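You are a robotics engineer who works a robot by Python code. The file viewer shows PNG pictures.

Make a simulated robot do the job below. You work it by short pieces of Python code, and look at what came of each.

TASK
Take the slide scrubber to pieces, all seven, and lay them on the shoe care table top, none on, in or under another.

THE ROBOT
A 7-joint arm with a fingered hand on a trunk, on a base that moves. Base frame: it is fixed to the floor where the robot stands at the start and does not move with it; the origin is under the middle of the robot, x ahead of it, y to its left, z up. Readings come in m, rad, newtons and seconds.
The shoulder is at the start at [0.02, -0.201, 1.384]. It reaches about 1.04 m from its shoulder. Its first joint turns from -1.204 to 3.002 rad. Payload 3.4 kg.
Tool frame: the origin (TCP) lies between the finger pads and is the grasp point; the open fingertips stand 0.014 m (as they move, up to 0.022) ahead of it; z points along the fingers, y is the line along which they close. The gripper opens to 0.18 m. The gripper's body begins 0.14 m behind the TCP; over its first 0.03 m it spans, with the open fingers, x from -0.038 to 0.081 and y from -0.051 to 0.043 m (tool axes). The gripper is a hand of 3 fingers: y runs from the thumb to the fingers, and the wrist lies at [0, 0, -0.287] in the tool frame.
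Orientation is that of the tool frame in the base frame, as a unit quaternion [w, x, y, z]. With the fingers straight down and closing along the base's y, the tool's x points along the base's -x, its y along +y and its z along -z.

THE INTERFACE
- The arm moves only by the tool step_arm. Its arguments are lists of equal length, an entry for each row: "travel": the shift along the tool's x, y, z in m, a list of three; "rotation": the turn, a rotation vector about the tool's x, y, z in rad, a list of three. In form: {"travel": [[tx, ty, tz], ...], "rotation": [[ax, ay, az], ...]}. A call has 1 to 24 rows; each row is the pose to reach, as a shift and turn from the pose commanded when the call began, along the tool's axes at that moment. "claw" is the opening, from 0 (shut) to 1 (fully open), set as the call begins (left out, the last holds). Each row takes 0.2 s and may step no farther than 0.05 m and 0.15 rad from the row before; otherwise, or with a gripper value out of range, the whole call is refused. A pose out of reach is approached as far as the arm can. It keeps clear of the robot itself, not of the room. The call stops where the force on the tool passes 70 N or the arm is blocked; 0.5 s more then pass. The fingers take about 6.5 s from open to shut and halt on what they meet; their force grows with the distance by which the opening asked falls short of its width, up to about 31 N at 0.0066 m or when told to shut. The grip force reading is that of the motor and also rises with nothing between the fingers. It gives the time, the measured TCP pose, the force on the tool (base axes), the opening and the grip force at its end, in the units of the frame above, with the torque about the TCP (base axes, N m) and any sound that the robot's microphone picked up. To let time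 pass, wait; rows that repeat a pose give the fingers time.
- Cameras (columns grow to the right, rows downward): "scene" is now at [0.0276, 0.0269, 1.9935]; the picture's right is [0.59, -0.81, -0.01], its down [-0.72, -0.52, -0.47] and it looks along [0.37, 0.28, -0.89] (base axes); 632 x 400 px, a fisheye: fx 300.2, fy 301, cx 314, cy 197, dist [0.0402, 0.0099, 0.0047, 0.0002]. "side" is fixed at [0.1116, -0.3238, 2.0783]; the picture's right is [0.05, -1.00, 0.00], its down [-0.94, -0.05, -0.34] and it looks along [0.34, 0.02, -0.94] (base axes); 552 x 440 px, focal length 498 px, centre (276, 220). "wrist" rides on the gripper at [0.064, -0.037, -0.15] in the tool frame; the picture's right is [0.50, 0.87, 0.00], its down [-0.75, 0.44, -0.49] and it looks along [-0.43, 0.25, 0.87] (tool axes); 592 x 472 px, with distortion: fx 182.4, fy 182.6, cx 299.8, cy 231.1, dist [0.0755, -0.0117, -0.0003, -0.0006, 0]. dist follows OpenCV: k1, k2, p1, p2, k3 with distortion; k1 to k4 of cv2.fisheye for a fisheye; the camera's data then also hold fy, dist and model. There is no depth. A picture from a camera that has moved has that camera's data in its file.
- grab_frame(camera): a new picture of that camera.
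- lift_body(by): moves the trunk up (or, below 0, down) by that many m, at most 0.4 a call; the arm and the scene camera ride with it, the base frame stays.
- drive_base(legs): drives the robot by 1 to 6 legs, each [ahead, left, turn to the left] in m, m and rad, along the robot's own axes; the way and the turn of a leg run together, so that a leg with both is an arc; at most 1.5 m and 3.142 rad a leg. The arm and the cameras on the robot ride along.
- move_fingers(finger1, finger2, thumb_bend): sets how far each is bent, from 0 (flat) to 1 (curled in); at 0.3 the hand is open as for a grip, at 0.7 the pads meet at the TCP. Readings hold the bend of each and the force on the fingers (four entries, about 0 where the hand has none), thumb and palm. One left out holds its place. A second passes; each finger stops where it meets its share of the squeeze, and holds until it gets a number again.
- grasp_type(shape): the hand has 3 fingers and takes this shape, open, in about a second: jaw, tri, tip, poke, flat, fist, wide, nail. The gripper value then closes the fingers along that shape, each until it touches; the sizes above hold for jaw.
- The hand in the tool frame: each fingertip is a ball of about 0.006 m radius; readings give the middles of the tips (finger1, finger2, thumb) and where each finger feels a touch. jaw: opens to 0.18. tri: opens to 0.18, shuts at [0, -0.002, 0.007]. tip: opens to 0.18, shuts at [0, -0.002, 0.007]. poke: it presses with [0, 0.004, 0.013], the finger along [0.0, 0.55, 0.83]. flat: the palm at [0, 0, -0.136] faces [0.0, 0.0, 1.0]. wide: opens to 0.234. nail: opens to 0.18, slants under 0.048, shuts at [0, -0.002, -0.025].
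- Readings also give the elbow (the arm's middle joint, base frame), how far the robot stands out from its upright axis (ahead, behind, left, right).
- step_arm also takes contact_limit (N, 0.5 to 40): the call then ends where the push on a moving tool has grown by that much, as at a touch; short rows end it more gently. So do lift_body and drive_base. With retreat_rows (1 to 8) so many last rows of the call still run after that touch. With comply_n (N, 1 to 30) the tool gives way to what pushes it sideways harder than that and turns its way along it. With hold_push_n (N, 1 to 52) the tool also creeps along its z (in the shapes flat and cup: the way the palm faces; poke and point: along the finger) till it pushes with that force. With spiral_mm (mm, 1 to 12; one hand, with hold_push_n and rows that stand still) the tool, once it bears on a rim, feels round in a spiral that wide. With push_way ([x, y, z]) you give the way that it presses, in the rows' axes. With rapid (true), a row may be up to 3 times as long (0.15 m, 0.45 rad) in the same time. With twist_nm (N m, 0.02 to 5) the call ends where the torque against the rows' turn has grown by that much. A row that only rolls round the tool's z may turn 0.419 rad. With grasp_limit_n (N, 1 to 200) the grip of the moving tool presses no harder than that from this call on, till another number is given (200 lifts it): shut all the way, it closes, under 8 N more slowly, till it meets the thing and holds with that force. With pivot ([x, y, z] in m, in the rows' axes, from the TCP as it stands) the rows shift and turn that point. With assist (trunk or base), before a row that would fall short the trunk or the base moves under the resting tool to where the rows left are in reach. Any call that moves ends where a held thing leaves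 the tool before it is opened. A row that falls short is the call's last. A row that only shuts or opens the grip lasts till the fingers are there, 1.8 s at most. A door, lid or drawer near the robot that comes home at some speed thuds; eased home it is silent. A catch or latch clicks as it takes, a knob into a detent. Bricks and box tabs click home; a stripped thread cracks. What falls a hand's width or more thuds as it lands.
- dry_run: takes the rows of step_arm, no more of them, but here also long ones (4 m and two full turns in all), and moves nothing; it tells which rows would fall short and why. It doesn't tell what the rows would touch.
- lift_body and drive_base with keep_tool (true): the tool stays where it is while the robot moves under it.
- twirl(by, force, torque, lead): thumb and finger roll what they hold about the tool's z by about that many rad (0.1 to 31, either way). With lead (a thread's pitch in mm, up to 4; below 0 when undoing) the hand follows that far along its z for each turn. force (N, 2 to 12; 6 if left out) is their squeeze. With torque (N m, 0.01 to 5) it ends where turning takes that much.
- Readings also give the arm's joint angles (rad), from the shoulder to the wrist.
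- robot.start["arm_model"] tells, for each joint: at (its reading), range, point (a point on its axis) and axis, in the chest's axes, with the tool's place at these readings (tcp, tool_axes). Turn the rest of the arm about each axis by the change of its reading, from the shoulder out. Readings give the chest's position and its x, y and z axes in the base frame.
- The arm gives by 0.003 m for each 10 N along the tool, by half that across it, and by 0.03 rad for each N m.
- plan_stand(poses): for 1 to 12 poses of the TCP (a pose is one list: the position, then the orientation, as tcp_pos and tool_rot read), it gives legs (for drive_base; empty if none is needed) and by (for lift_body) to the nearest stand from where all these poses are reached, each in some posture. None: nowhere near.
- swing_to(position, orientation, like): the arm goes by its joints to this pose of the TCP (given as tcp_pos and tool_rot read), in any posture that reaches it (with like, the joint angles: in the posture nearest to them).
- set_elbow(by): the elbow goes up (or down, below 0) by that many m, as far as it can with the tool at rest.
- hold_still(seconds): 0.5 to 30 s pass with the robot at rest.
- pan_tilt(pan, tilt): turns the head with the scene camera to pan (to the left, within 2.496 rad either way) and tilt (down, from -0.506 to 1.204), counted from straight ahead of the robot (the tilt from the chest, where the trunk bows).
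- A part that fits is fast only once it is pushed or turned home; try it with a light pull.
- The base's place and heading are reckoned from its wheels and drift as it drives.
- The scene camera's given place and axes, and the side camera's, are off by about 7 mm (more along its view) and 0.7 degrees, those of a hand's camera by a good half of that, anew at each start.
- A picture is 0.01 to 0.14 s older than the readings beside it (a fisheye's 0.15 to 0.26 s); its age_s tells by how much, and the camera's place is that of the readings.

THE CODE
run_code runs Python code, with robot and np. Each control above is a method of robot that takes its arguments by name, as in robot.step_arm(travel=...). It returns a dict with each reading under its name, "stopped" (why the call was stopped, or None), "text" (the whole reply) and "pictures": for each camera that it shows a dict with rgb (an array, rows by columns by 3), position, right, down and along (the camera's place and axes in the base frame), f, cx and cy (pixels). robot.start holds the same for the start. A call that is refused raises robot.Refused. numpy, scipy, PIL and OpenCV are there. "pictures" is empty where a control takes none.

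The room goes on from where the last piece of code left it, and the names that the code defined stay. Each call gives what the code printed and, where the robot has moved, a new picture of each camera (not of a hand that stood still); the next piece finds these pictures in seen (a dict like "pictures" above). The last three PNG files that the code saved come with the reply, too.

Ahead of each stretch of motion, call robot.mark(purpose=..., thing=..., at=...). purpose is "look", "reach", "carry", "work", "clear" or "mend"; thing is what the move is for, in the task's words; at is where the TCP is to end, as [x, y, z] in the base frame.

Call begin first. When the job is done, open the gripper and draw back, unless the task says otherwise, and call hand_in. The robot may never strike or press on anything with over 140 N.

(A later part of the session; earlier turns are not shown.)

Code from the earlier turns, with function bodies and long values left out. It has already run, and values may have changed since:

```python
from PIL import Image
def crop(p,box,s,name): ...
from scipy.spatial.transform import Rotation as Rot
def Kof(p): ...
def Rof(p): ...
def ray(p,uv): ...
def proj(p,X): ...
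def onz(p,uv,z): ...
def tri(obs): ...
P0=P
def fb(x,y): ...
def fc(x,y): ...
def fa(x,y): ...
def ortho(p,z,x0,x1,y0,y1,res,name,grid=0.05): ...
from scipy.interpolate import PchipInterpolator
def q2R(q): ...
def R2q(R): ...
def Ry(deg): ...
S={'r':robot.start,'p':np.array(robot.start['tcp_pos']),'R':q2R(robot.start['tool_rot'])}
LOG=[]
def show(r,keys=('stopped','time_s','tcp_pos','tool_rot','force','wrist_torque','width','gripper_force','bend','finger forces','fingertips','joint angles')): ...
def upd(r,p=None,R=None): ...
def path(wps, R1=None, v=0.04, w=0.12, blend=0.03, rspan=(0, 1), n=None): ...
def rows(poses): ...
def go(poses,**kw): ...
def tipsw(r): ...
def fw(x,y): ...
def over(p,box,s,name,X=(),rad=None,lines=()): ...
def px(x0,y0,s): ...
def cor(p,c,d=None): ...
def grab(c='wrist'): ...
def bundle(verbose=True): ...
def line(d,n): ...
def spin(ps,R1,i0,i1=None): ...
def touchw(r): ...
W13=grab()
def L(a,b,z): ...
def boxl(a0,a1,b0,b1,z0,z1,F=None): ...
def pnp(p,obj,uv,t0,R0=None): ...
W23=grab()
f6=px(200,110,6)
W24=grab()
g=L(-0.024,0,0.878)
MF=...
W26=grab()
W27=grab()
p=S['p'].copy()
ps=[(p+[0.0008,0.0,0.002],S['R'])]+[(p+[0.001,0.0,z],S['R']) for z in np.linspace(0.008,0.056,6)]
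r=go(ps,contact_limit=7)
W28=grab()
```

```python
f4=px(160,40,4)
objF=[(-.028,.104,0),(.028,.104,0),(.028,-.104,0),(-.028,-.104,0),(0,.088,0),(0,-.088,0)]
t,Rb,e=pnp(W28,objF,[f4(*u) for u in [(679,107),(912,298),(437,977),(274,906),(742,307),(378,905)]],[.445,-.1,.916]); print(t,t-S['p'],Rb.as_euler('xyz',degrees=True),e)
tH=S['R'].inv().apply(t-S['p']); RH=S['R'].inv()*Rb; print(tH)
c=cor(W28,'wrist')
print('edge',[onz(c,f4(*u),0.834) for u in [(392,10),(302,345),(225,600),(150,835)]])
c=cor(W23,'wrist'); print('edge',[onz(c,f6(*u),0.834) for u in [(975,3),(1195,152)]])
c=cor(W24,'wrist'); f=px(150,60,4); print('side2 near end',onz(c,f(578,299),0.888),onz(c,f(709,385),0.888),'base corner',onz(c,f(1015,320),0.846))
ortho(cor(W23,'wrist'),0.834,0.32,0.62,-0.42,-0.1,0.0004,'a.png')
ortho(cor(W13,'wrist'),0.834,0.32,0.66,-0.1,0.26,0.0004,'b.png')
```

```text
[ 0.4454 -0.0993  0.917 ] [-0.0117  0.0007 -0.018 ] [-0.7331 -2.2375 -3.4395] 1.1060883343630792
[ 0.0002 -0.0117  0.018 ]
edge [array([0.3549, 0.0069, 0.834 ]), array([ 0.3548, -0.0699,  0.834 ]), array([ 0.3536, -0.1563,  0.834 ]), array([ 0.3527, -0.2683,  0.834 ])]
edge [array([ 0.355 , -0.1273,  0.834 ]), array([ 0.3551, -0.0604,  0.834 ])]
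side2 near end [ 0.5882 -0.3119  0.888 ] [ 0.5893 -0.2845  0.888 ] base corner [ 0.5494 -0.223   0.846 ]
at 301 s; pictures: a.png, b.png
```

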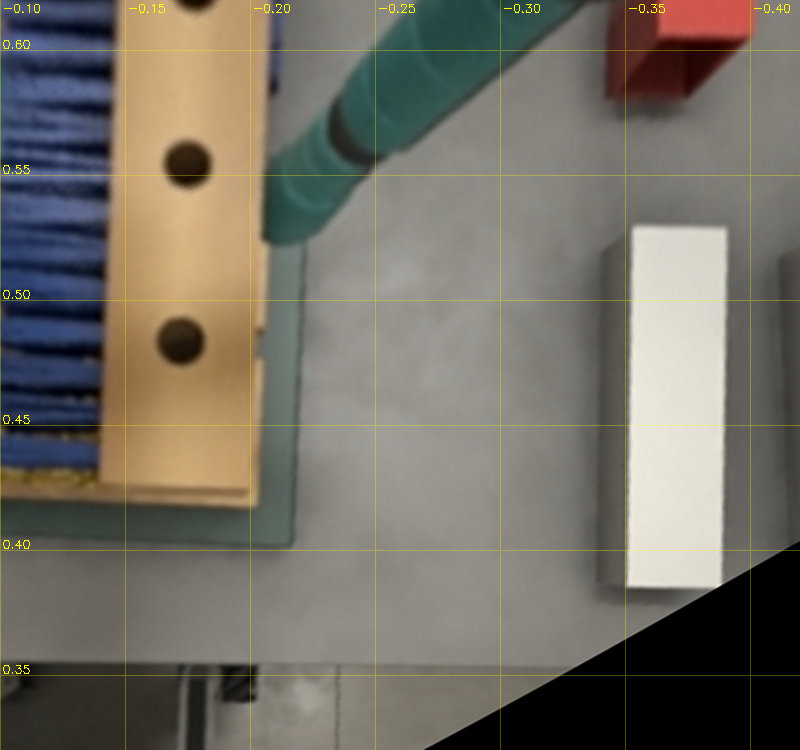

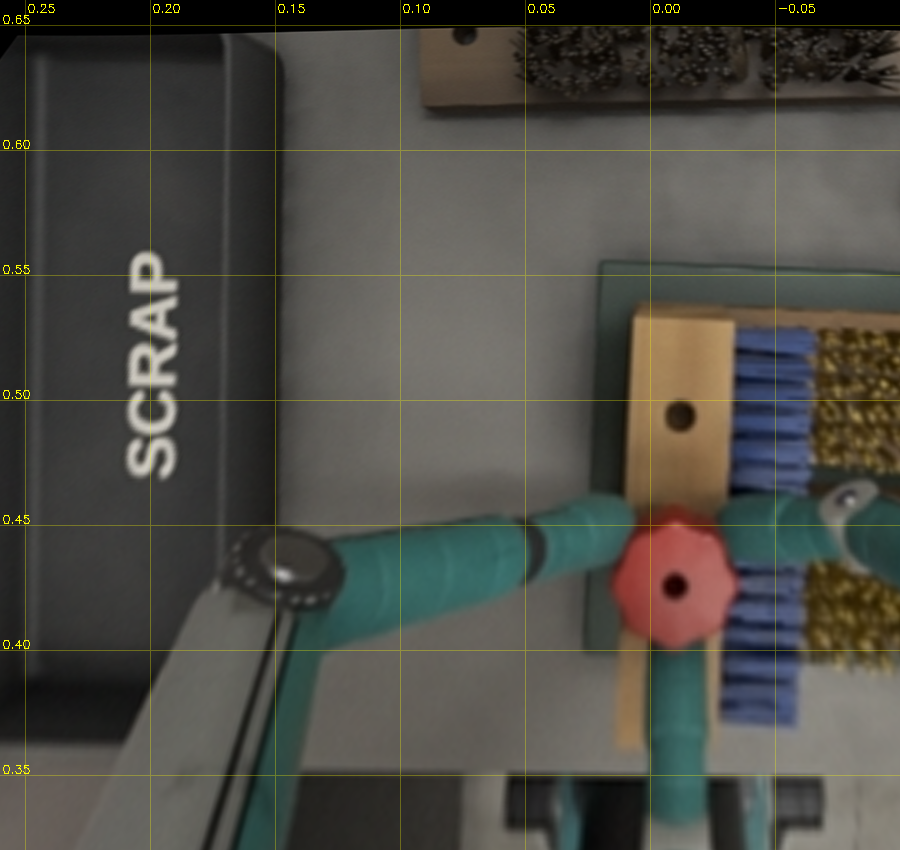

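```python
def timed(keys,rk):
    # keys: (row, position); rk: (first row, last row, final rotation); smooth monotone spline
    tt=[0]+[k[0] for k in keys]; X=np.array([S['p']]+[k[1] for k in keys]); N=tt[-1]
    f=PchipInterpolator([-1]+tt+[N+1],np.vstack([X[0],X,X[-1]]))
    return spin([(f(i),S['R']) for i in range(1,N+1)],rk[2],rk[0],rk[1])
obst=[L(a,b,z) for b in(-.088,.088) for a,zt in((0,.928),(.033,.89),(-.033,.89)) for z in np.arange(zt,.846,-.005)]
obst+=[np.array([x,y,z]) for x,ys in((.562,(-.158,-.185,-.211)),(.588,(-.26,-.285,-.312))) for y in ys for z in np.arange(.888,.835,-.005)]
obst=np.array(obst)
def clearance(ps):
    out=[]
    for p,R in ps:
        q=(R*RH).inv().apply(obst-(p+R.apply(tH)))+[0,0,.007]
        out.append(round(float(np.linalg.norm(np.maximum(np.abs(q)-[.028,.104,.007],0),axis=1).min()),3))
    return out
p=S['p'].copy(); T=np.array([0.471,-0.2645,0.88])
ps=timed([(2,p+[-.003,0,.022]),(5,p+[-.004,-.01,.052]),(16,[T[0],T[1]+.003,.98]),(19,[T[0],T[1],.945]),(24,T)],(3,17,Ry(0)))
cl=clearance(ps); print(cl); dr=robot.dry_run(**rows(ps))['text']; print(dr)
if min(cl[3:])>0.011 and 'every row' in dr:
    robot.mark(purpose="carry",thing="near floor brush of the slide scrubber",at=[0.471,-0.2645,0.866])
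    r=go(ps); show(r,('stopped','tcp_pos','force','finger forces'))
    W29=grab(); crop(W29,(150,20,450,340),3.8,'a.png')
```

```text
[0.005, 0.007, 0.012, 0.025, 0.029, 0.029, 0.028, 0.028, 0.027, 0.027, 0.026, 0.029, 0.038, 0.049, 0.058, 0.061, 0.056, 0.042, 0.029, 0.017, 0.013, 0.013, 0.013, 0.013]
every row is in reach
fingertips at the last pose, as now bent (base frame): [[0.459, -0.248, 0.875], [0.487, -0.248, 0.875], [0.471, -0.301, 0.874]]
stopped : None
tcp_pos : [0.4717, -0.263, 0.88]
force : [-0.8, 0.4, -2.6]
finger forces : [10.1, 7.0, 0.0, 0.1, 17.0, 0.0]
at 306 s; pictures: scene, wrist, side, a.png
```

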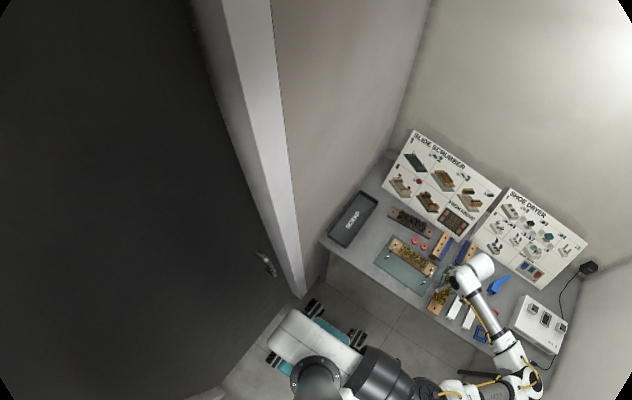

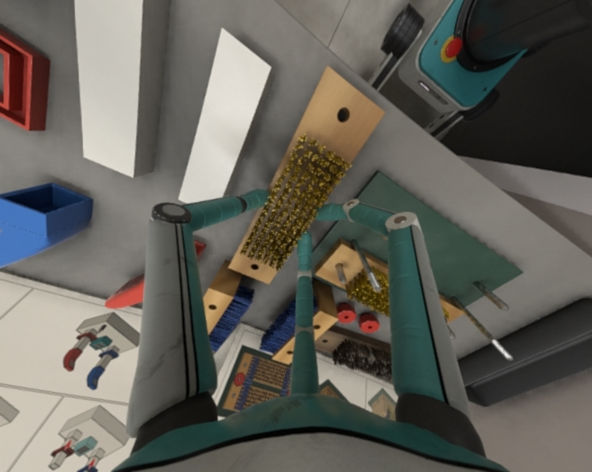

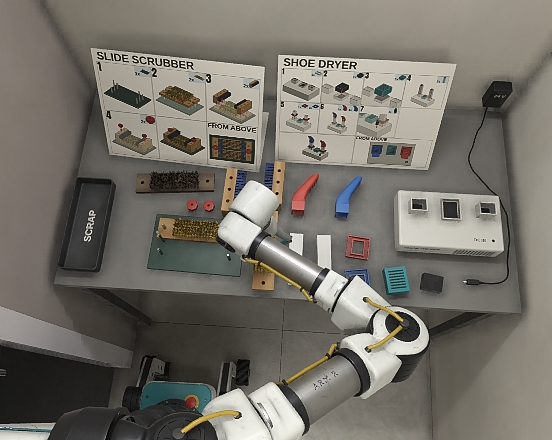

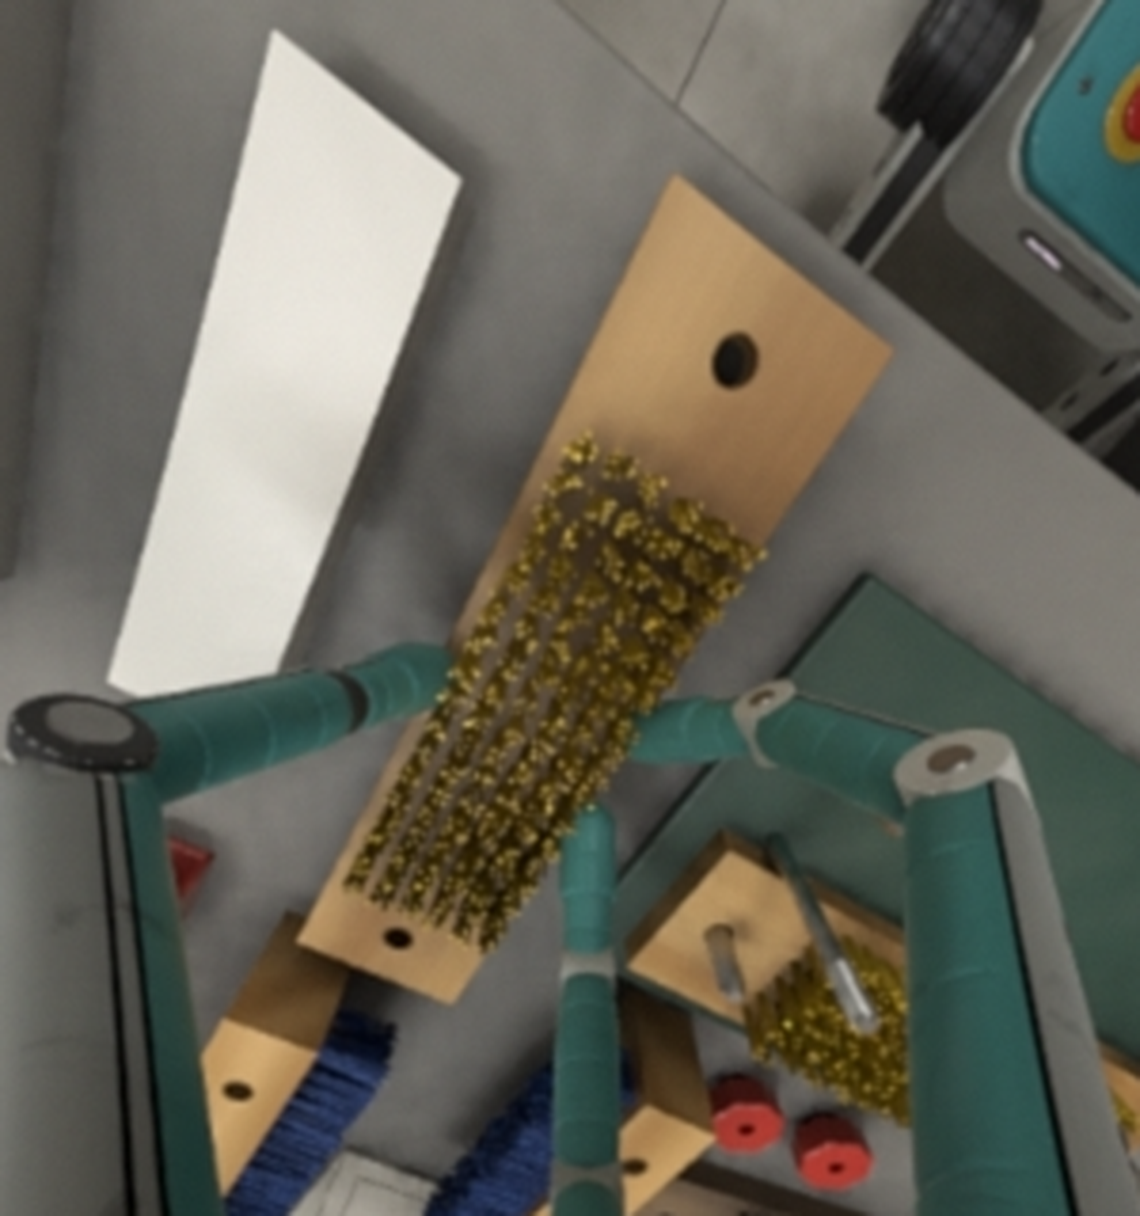

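```python
r=go(line([-0.0012,-0.001,-0.021],9),contact_limit=3.0); show(r,('stopped','tcp_pos','force','finger forces'))
if r['stopped'] and r['tcp_pos'][2]<0.871:
    robot.mark(purpose="clear",thing="near floor brush of the slide scrubber",at=[0.471,-0.264,0.96])
    r=go([(S['p'],S['R'])],claw=0.47); show(r,('stopped','tcp_pos','force','finger forces','width'))
W30=grab(); crop(W30,(150,20,450,340),3.8,'a.png')
```

```text
stopped : stopped in row 8: the force on the tool changed by as much as was asked; the commanded pose now lies on the row's line, as far along as the tool got
tcp_pos : [0.4701, -0.2637, 0.8692]
force : [0.1, 0.2, -0.7]
finger forces : [9.9, 7.2, 0.1, 0.1, 17.0, 0.0]
stopped : None
tcp_pos : [0.4702, -0.2638, 0.8693]
force : [0.9, 0.2, 0.4]
finger forces : [0.1, 0.0, 0.0, 0.0, 0.0, 0.0]
width : 0.0849
at 310 s; pictures: scene, wrist, side, a.png
```

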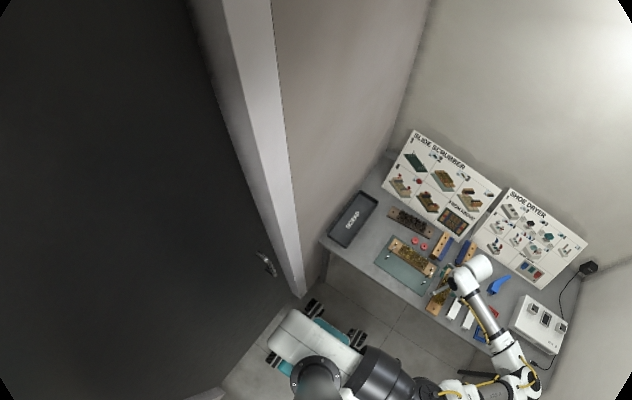

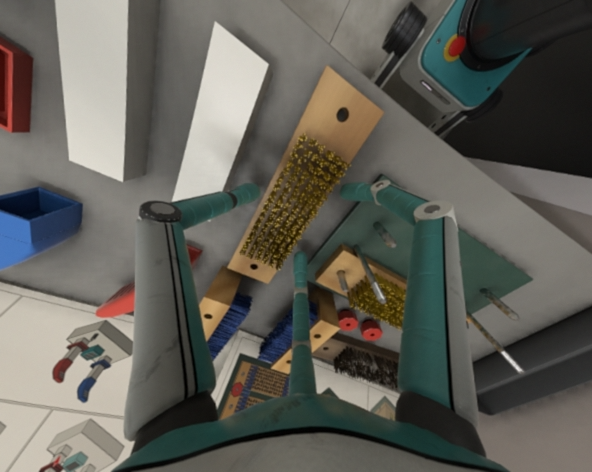

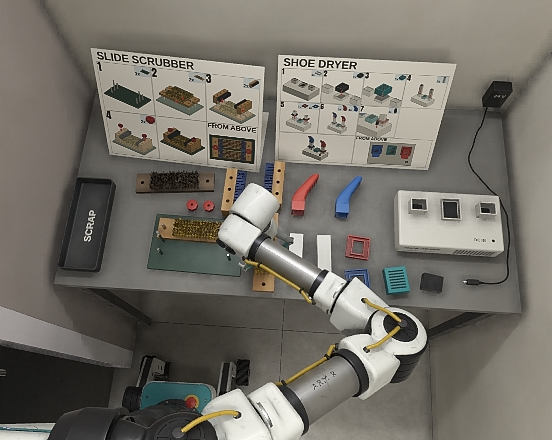

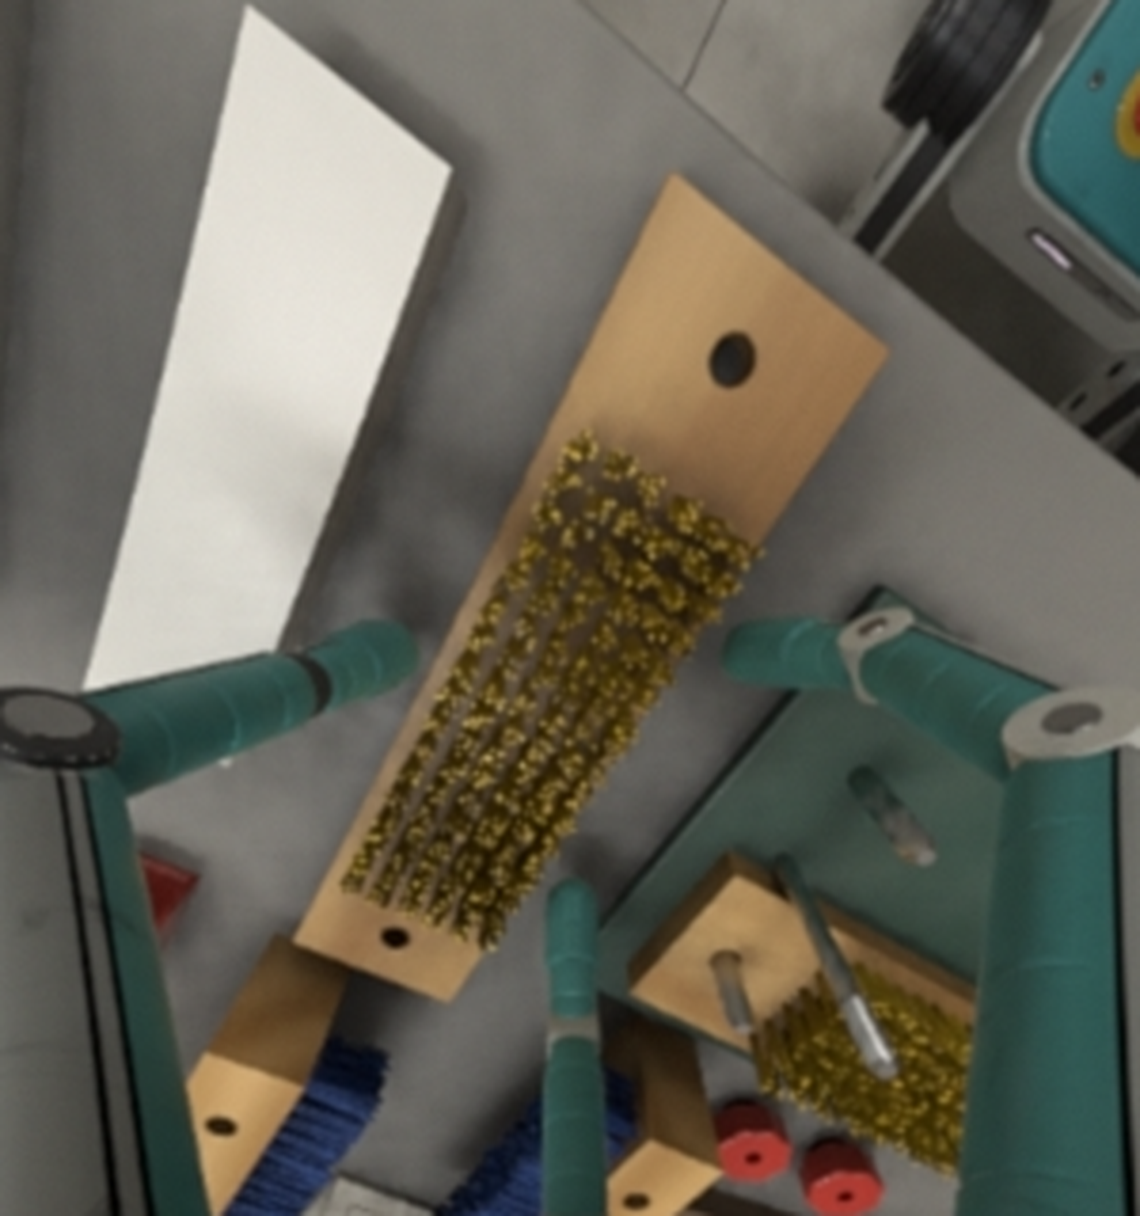

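```python
g=L(0.0205,0,0.8785)
robot.mark(purpose="reach",thing="far floor brush of the slide scrubber",at=g.tolist())
p=S['p'].copy()
ps=timed([(3,[p[0],p[1],.925]),(6,[p[0]+.002,p[1]+.008,.968]),(16,[g[0],g[1]-.002,.966]),(19,[g[0],g[1],.925]),(24,g)],(4,17,Ry(87.7)))
print(robot.dry_run(**rows(ps))['text'])
r=go(ps); show(r,('stopped','tcp_pos','force','finger forces')); print(g)
W31=grab(); over(cor(W31,'wrist'),(160,50,440,330),4.2,'a.png',lines=MF)
if not r['stopped'] and max(r['finger forces'])<1 and np.abs(S['p']-g).max()<0.003:
    r=go([(S['p'],S['R'])],claw=0.0,grasp_limit_n=12); print(r['text']); print(touchw(r))
    W32=grab(); over(cor(W32,'wrist'),(160,50,440,330),4.2,'b.png',lines=MF)
```

```text
every row is in reach
fingertips at the last pose, as now bent (base frame): [[0.474, -0.141, 0.871], [0.478, -0.057, 0.871], [0.549, -0.102, 0.87]]
stopped : None
tcp_pos : [0.5007, -0.1003, 0.8783]
force : [-0.4, -0.2, 0.5]
finger forces : [0.0, 0.1, 0.0, 0.0, 0.0, 0.0]
[ 0.5003 -0.1     0.8785]
time_s: 318.3
tcp_pos: [0.5007, -0.1003, 0.8781]
tool_rot: [-0.002, -0.694, 0.72, 0.004]
force: [0.5, -0.5, 0.3]
mean force: [-0.25, -0.04, 0.05]
wrist_torque: [0.02, 0.02, 0.01]
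width: 0.0501
gripper_force: 11.6
shape: tip
bend: [0.65, 0.66, 0.55]
finger forces: [6.7, 8.6, 0.0, 0.0, 15.0, 0.0]
fingertips: [[0.0133, 0.0127, 0.0047], [-0.0122, 0.0126, 0.0053], [-0.0004, -0.0398, 0.0068]]
touch: [[0.0138, 0.0086, 0.0046], [-0.0126, 0.0084, 0.005], [0.0003, -0.0372, 0.0073]]
joint angles: [1.026, 0.637, -1.492, 1.895, 1.08, -1.478, -1.836]
elbow: [0.3013, -0.4036, 1.2178]
joints allow a turn about the tool's z of: [5.411, -1.222]
trunk travel left (down, up): [-0.491, 0.051]
robot x, y, heading: [-0.0038, -0.0014, -0.004]
stands out: [0.583, 0.255, 0.237, 0.477]
chest position: [0.0031, -0.0061, 1.385]
chest axes: [[1.0, 0.0, -0.0044], [0.0, 1.0, 0.0036], [0.0044, -0.0036, 1.0]]
head pan, tilt: [0.627, 1.089]
[array([ 0.4916, -0.1138,  0.8735]), array([ 0.4927, -0.0874,  0.8732]), array([ 0.5378, -0.1019,  0.8705])]
at 318 s; pictures: scene, wrist, side, a.png, b.png
```

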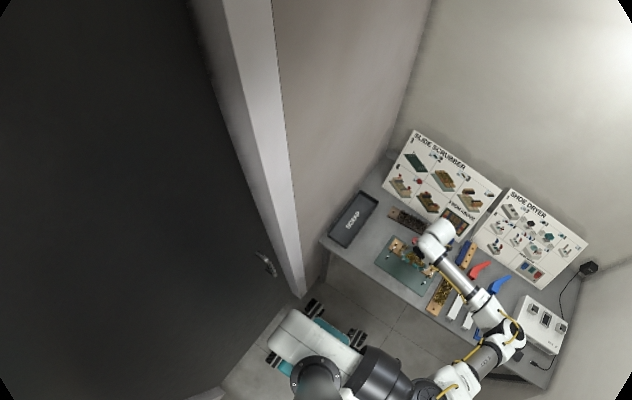

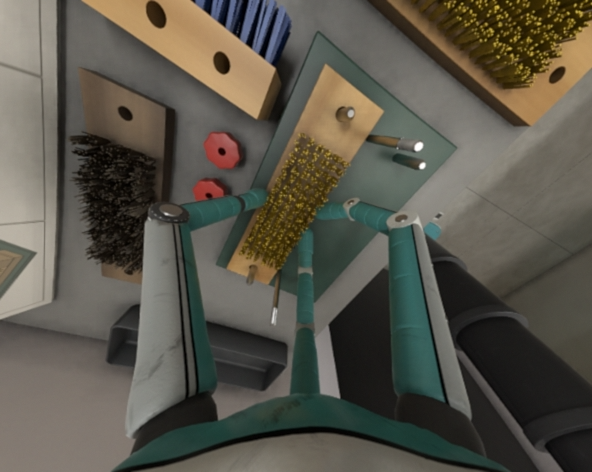

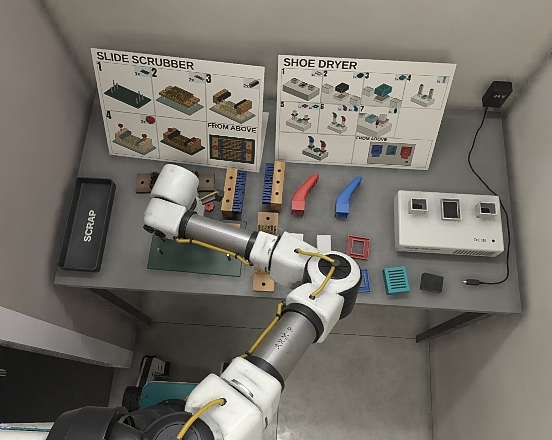

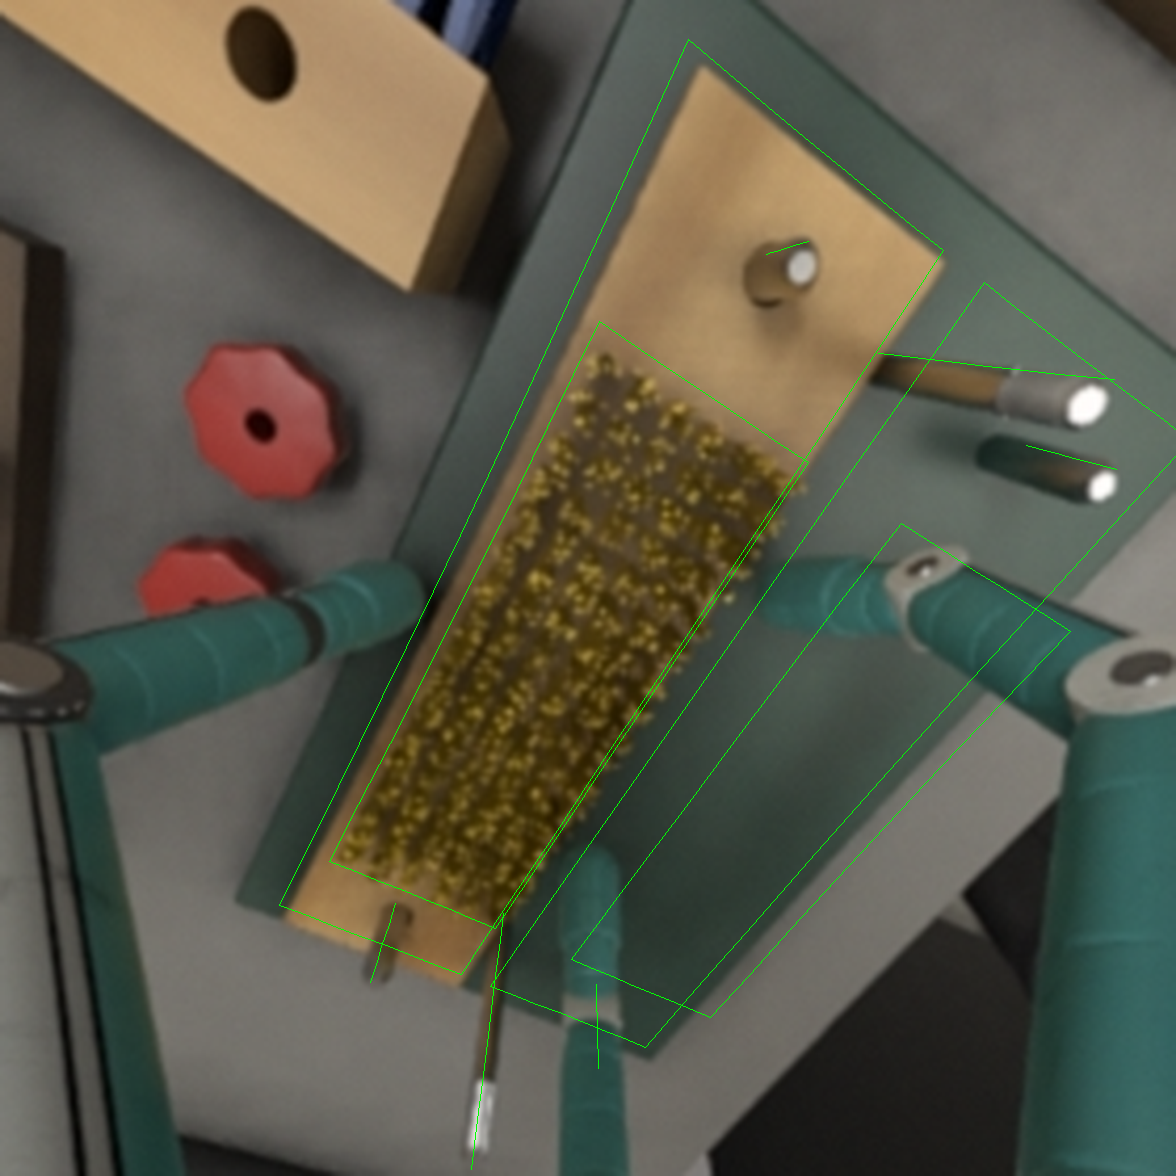

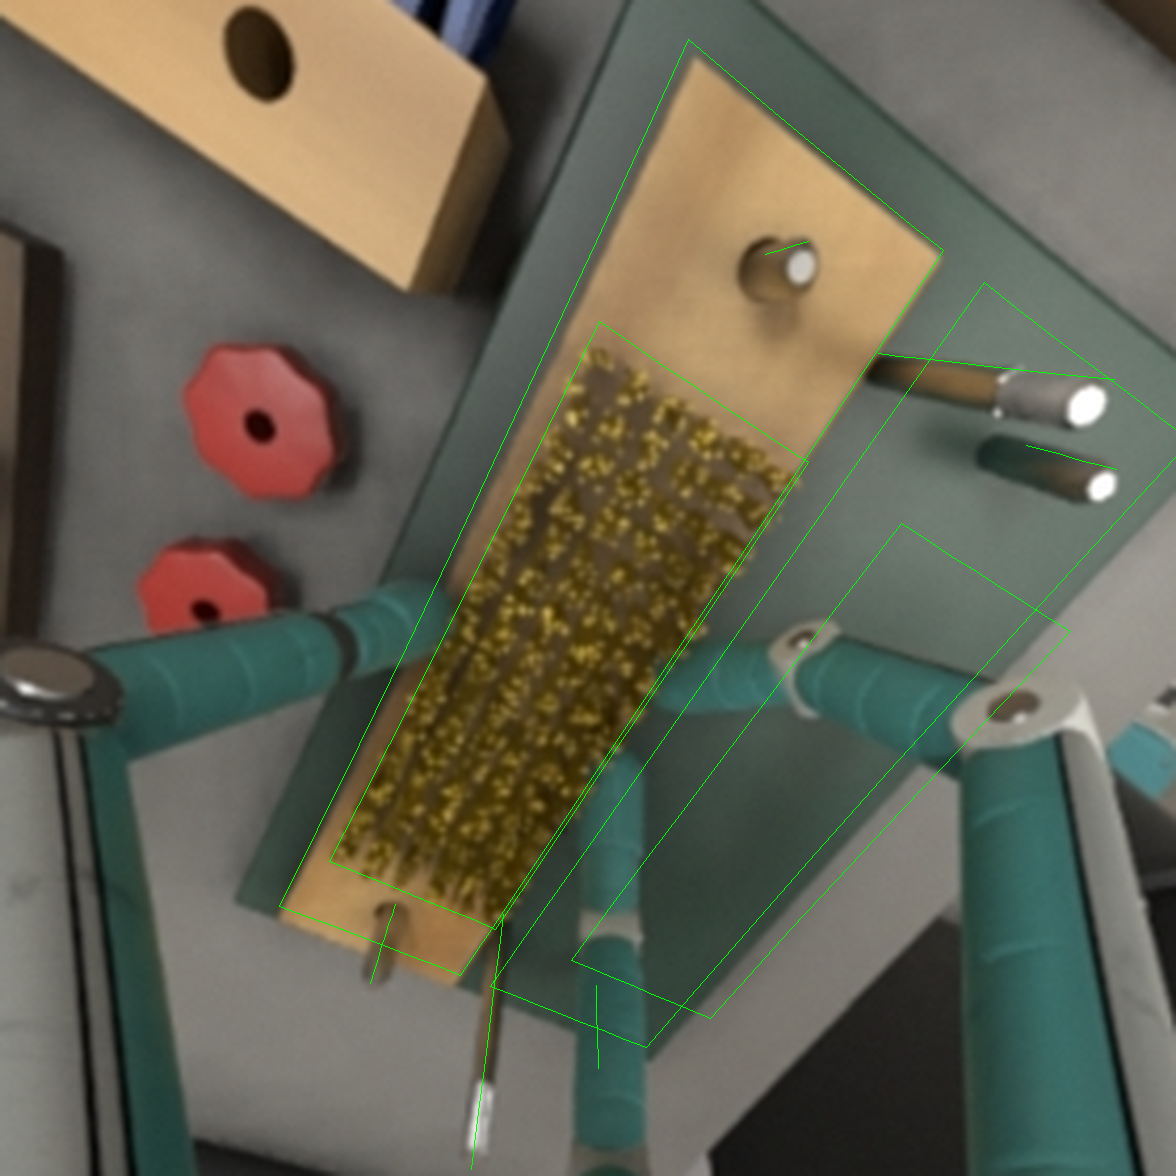

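```python
robot.mark(purpose="work",thing="far floor brush of the slide scrubber",at=[0.5,-0.1,0.935])
p=S['p'].copy()
ps=[(p+[-0.0004,0.0,0.002],S['R'])]+[(p+[-0.0006,0.0,z],S['R']) for z in np.linspace(0.008,0.056,6)]
r=go(ps,contact_limit=7); show(r,('stopped','tcp_pos','force','finger forces','width'))
W33=grab(); crop(W33,(160,40,440,340),4,'a.png')
```

```text
stopped : None
tcp_pos : [0.4987, -0.1, 0.9344]
force : [0.0, 0.6, -1.0]
finger forces : [7.8, 9.4, 0.0, 0.1, 17.2, 0.0]
width : 0.0512
at 321 s; pictures: scene, wrist, side, a.png
```

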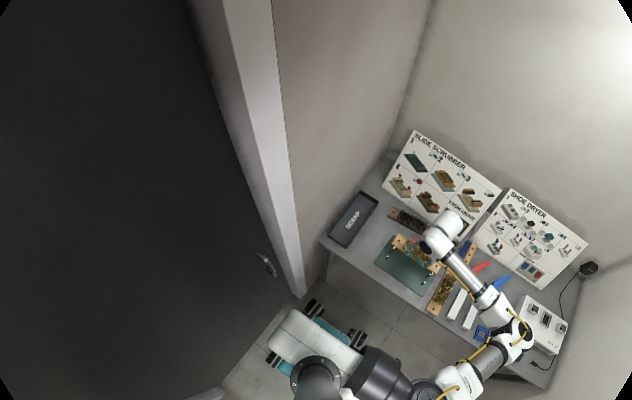

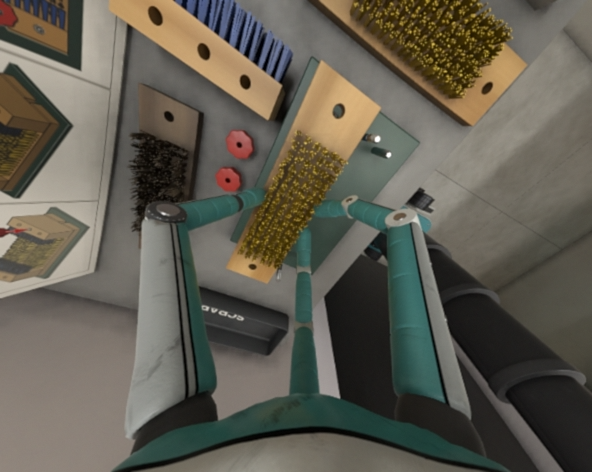

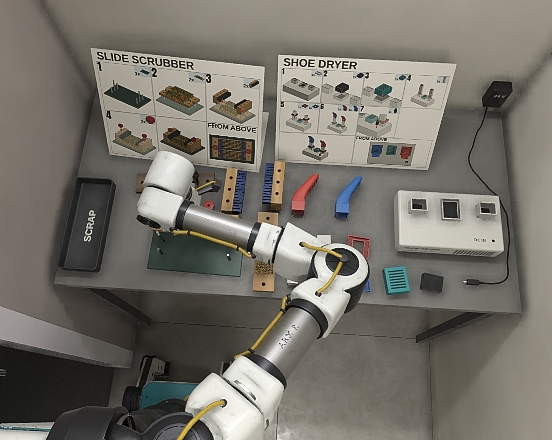

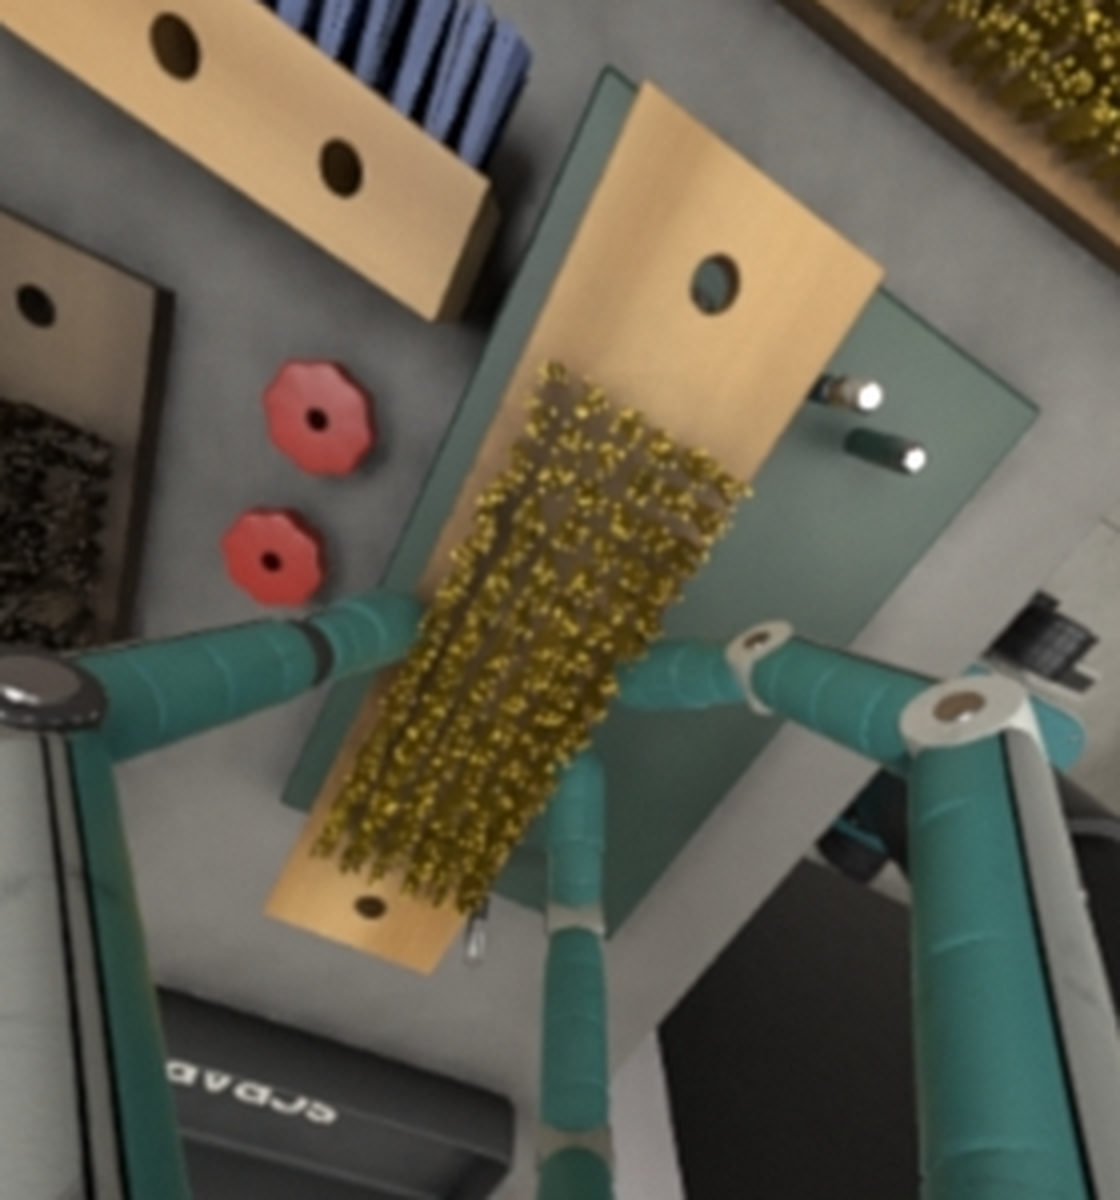

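```python
t,Rb,e=pnp(W33,objF,[f4(*u) for u in [(644,78),(886,270),(429,975),(262,912),(715,283),(370,906)]],[.513,-.1,.916],Rot.from_euler('z',177,degrees=True)); print(t,t-S['p'],Rb.as_euler('xyz',degrees=True),e)
tH=S['R'].inv().apply(t-S['p']); RH=S['R'].inv()*Rb; print(tH)
p=S['p'].copy(); T=np.array([0.486,0.095,0.88])
ps=timed([(2,p+[.003,0,.022]),(5,p+[.004,.01,.052]),(16,[T[0],T[1]-.003,.98]),(19,[T[0],T[1],.945]),(24,T)],(3,17,Ry(-1)))
cl=clearance(ps); print(cl); dr=robot.dry_run(**rows(ps))['text']; print(dr)
if min(cl[3:])>0.011 and 'every row' in dr:
    robot.mark(purpose="carry",thing="far floor brush of the slide scrubber",at=[0.486,0.095,0.869])
    r=go(ps); show(r,('stopped','tcp_pos','force','finger forces'))
    if not r['stopped'] and np.linalg.norm(r['force'])<4 and np.abs(S['p']-T).max()<0.005:
        r=go(line([0,0,-0.018],8),contact_limit=3.0); show(r,('stopped','tcp_pos','force','finger forces'))
    W34=grab(); crop(W34,(150,20,450,340),3.8,'a.png')
```

```text
[ 0.5141 -0.1004  0.9185] [ 0.0154 -0.0004 -0.0159] [ -1.3126  -0.5058 177.9824] 1.2642578156721243
[-0.0001 -0.0156  0.0157]
[0.007, 0.009, 0.014, 0.022, 0.026, 0.027, 0.03, 0.036, 0.03, 0.027, 0.026, 0.026, 0.032, 0.046, 0.058, 0.064, 0.063, 0.062, 0.063, 0.063, 0.062, 0.062, 0.062, 0.062]
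every row is in reach
fingertips at the last pose, as now bent (base frame): [[0.472, 0.107, 0.874], [0.499, 0.106, 0.875], [0.486, 0.053, 0.873]]
stopped : None
tcp_pos : [0.4869, 0.0948, 0.8803]
force : [0.7, -0.6, -0.7]
finger forces : [7.8, 9.5, 0.0, 0.0, 17.1, 0.1]
stopped : stopped in row 8: the force on the tool changed by as much as was asked; the commanded pose now lies on the row's line, as far along as the tool got
tcp_pos : [0.488, 0.095, 0.8673]
force : [0.5, 0.5, -0.3]
finger forces : [8.0, 9.3, 0.1, 0.0, 17.1, 0.0]
at 329 s; pictures: scene, wrist, side, a.png
```

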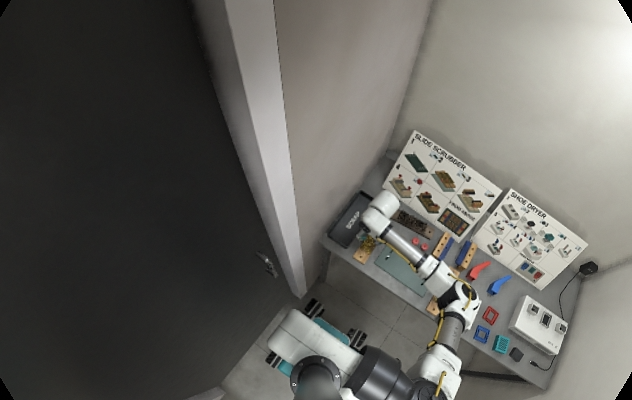

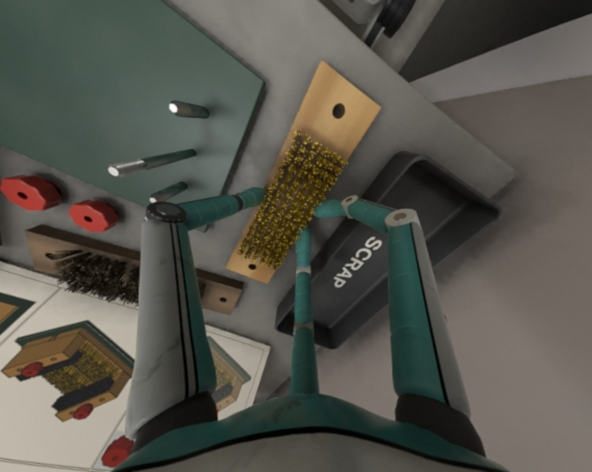

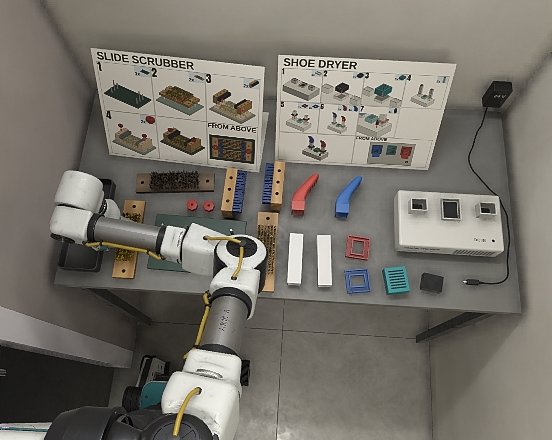

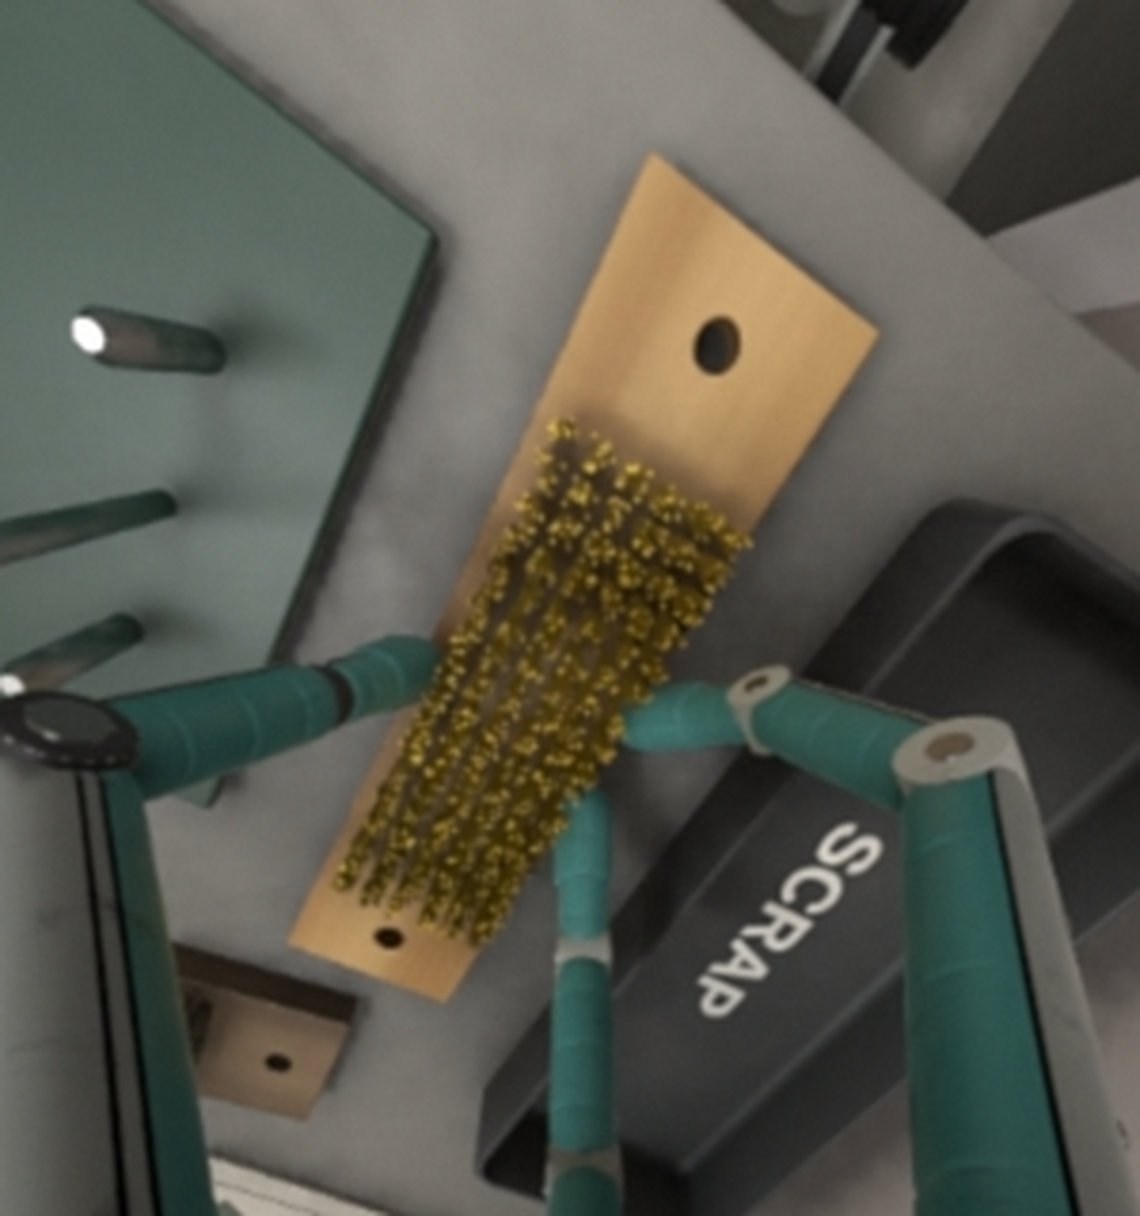

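```python
robot.mark(purpose="clear",thing="far floor brush of the slide scrubber",at=[0.36,-0.46,1.14])
r=go([(S['p'],S['R'])],claw=0.48); show(r,('stopped','tcp_pos','force','finger forces','width'))
if max(r['finger forces'])<1:
    p=S['p'].copy()
    ps=path([[p[0],p[1],1.04],[0.36,-0.46,1.14]],Ry(0),n=24,blend=0.07)
    dr=robot.dry_run(**rows(ps))['text']; print(dr)
    if 'every row' in dr:
        r=go(ps,claw=1.0); show(r,('stopped','tcp_pos','force','width'))
SE=grab('side'); WE=grab()
a=ortho(cor(SE,'side'),0.84,0.32,0.78,-0.62,0.28,0.0007,'a.png')
b=ortho(cor(P0['side'],'side'),0.84,0.32,0.78,-0.62,0.28,0.0007,None)
Image.fromarray(((a.astype(int)+b)//2).astype(np.uint8)).save('b.png')
crop(grab('scene'),(315,170,535,350),5.5,'c.png')
print([l for x in LOG for l in x['text'].split('\n') if 'sound' in l.lower() or 'heard' in l.lower()])
```

```text
stopped : None
tcp_pos : [0.4882, 0.0948, 0.8671]
force : [0.4, 0.8, 0.3]
finger forces : [0.1, 0.1, 0.0, 0.0, 0.0, 0.0]
width : 0.0864
every row is in reach
fingertips at the last pose, as now bent (base frame): [[0.313, -0.434, 1.134], [0.398, -0.435, 1.134], [0.356, -0.508, 1.135]]
stopped : None
tcp_pos : [0.3545, -0.4575, 1.1413]
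force : [-0.1, -0.8, 0.0]
width : 0.1799
[]
at 336 s; pictures: scene, wrist, side, a.png, b.png, c.png
```

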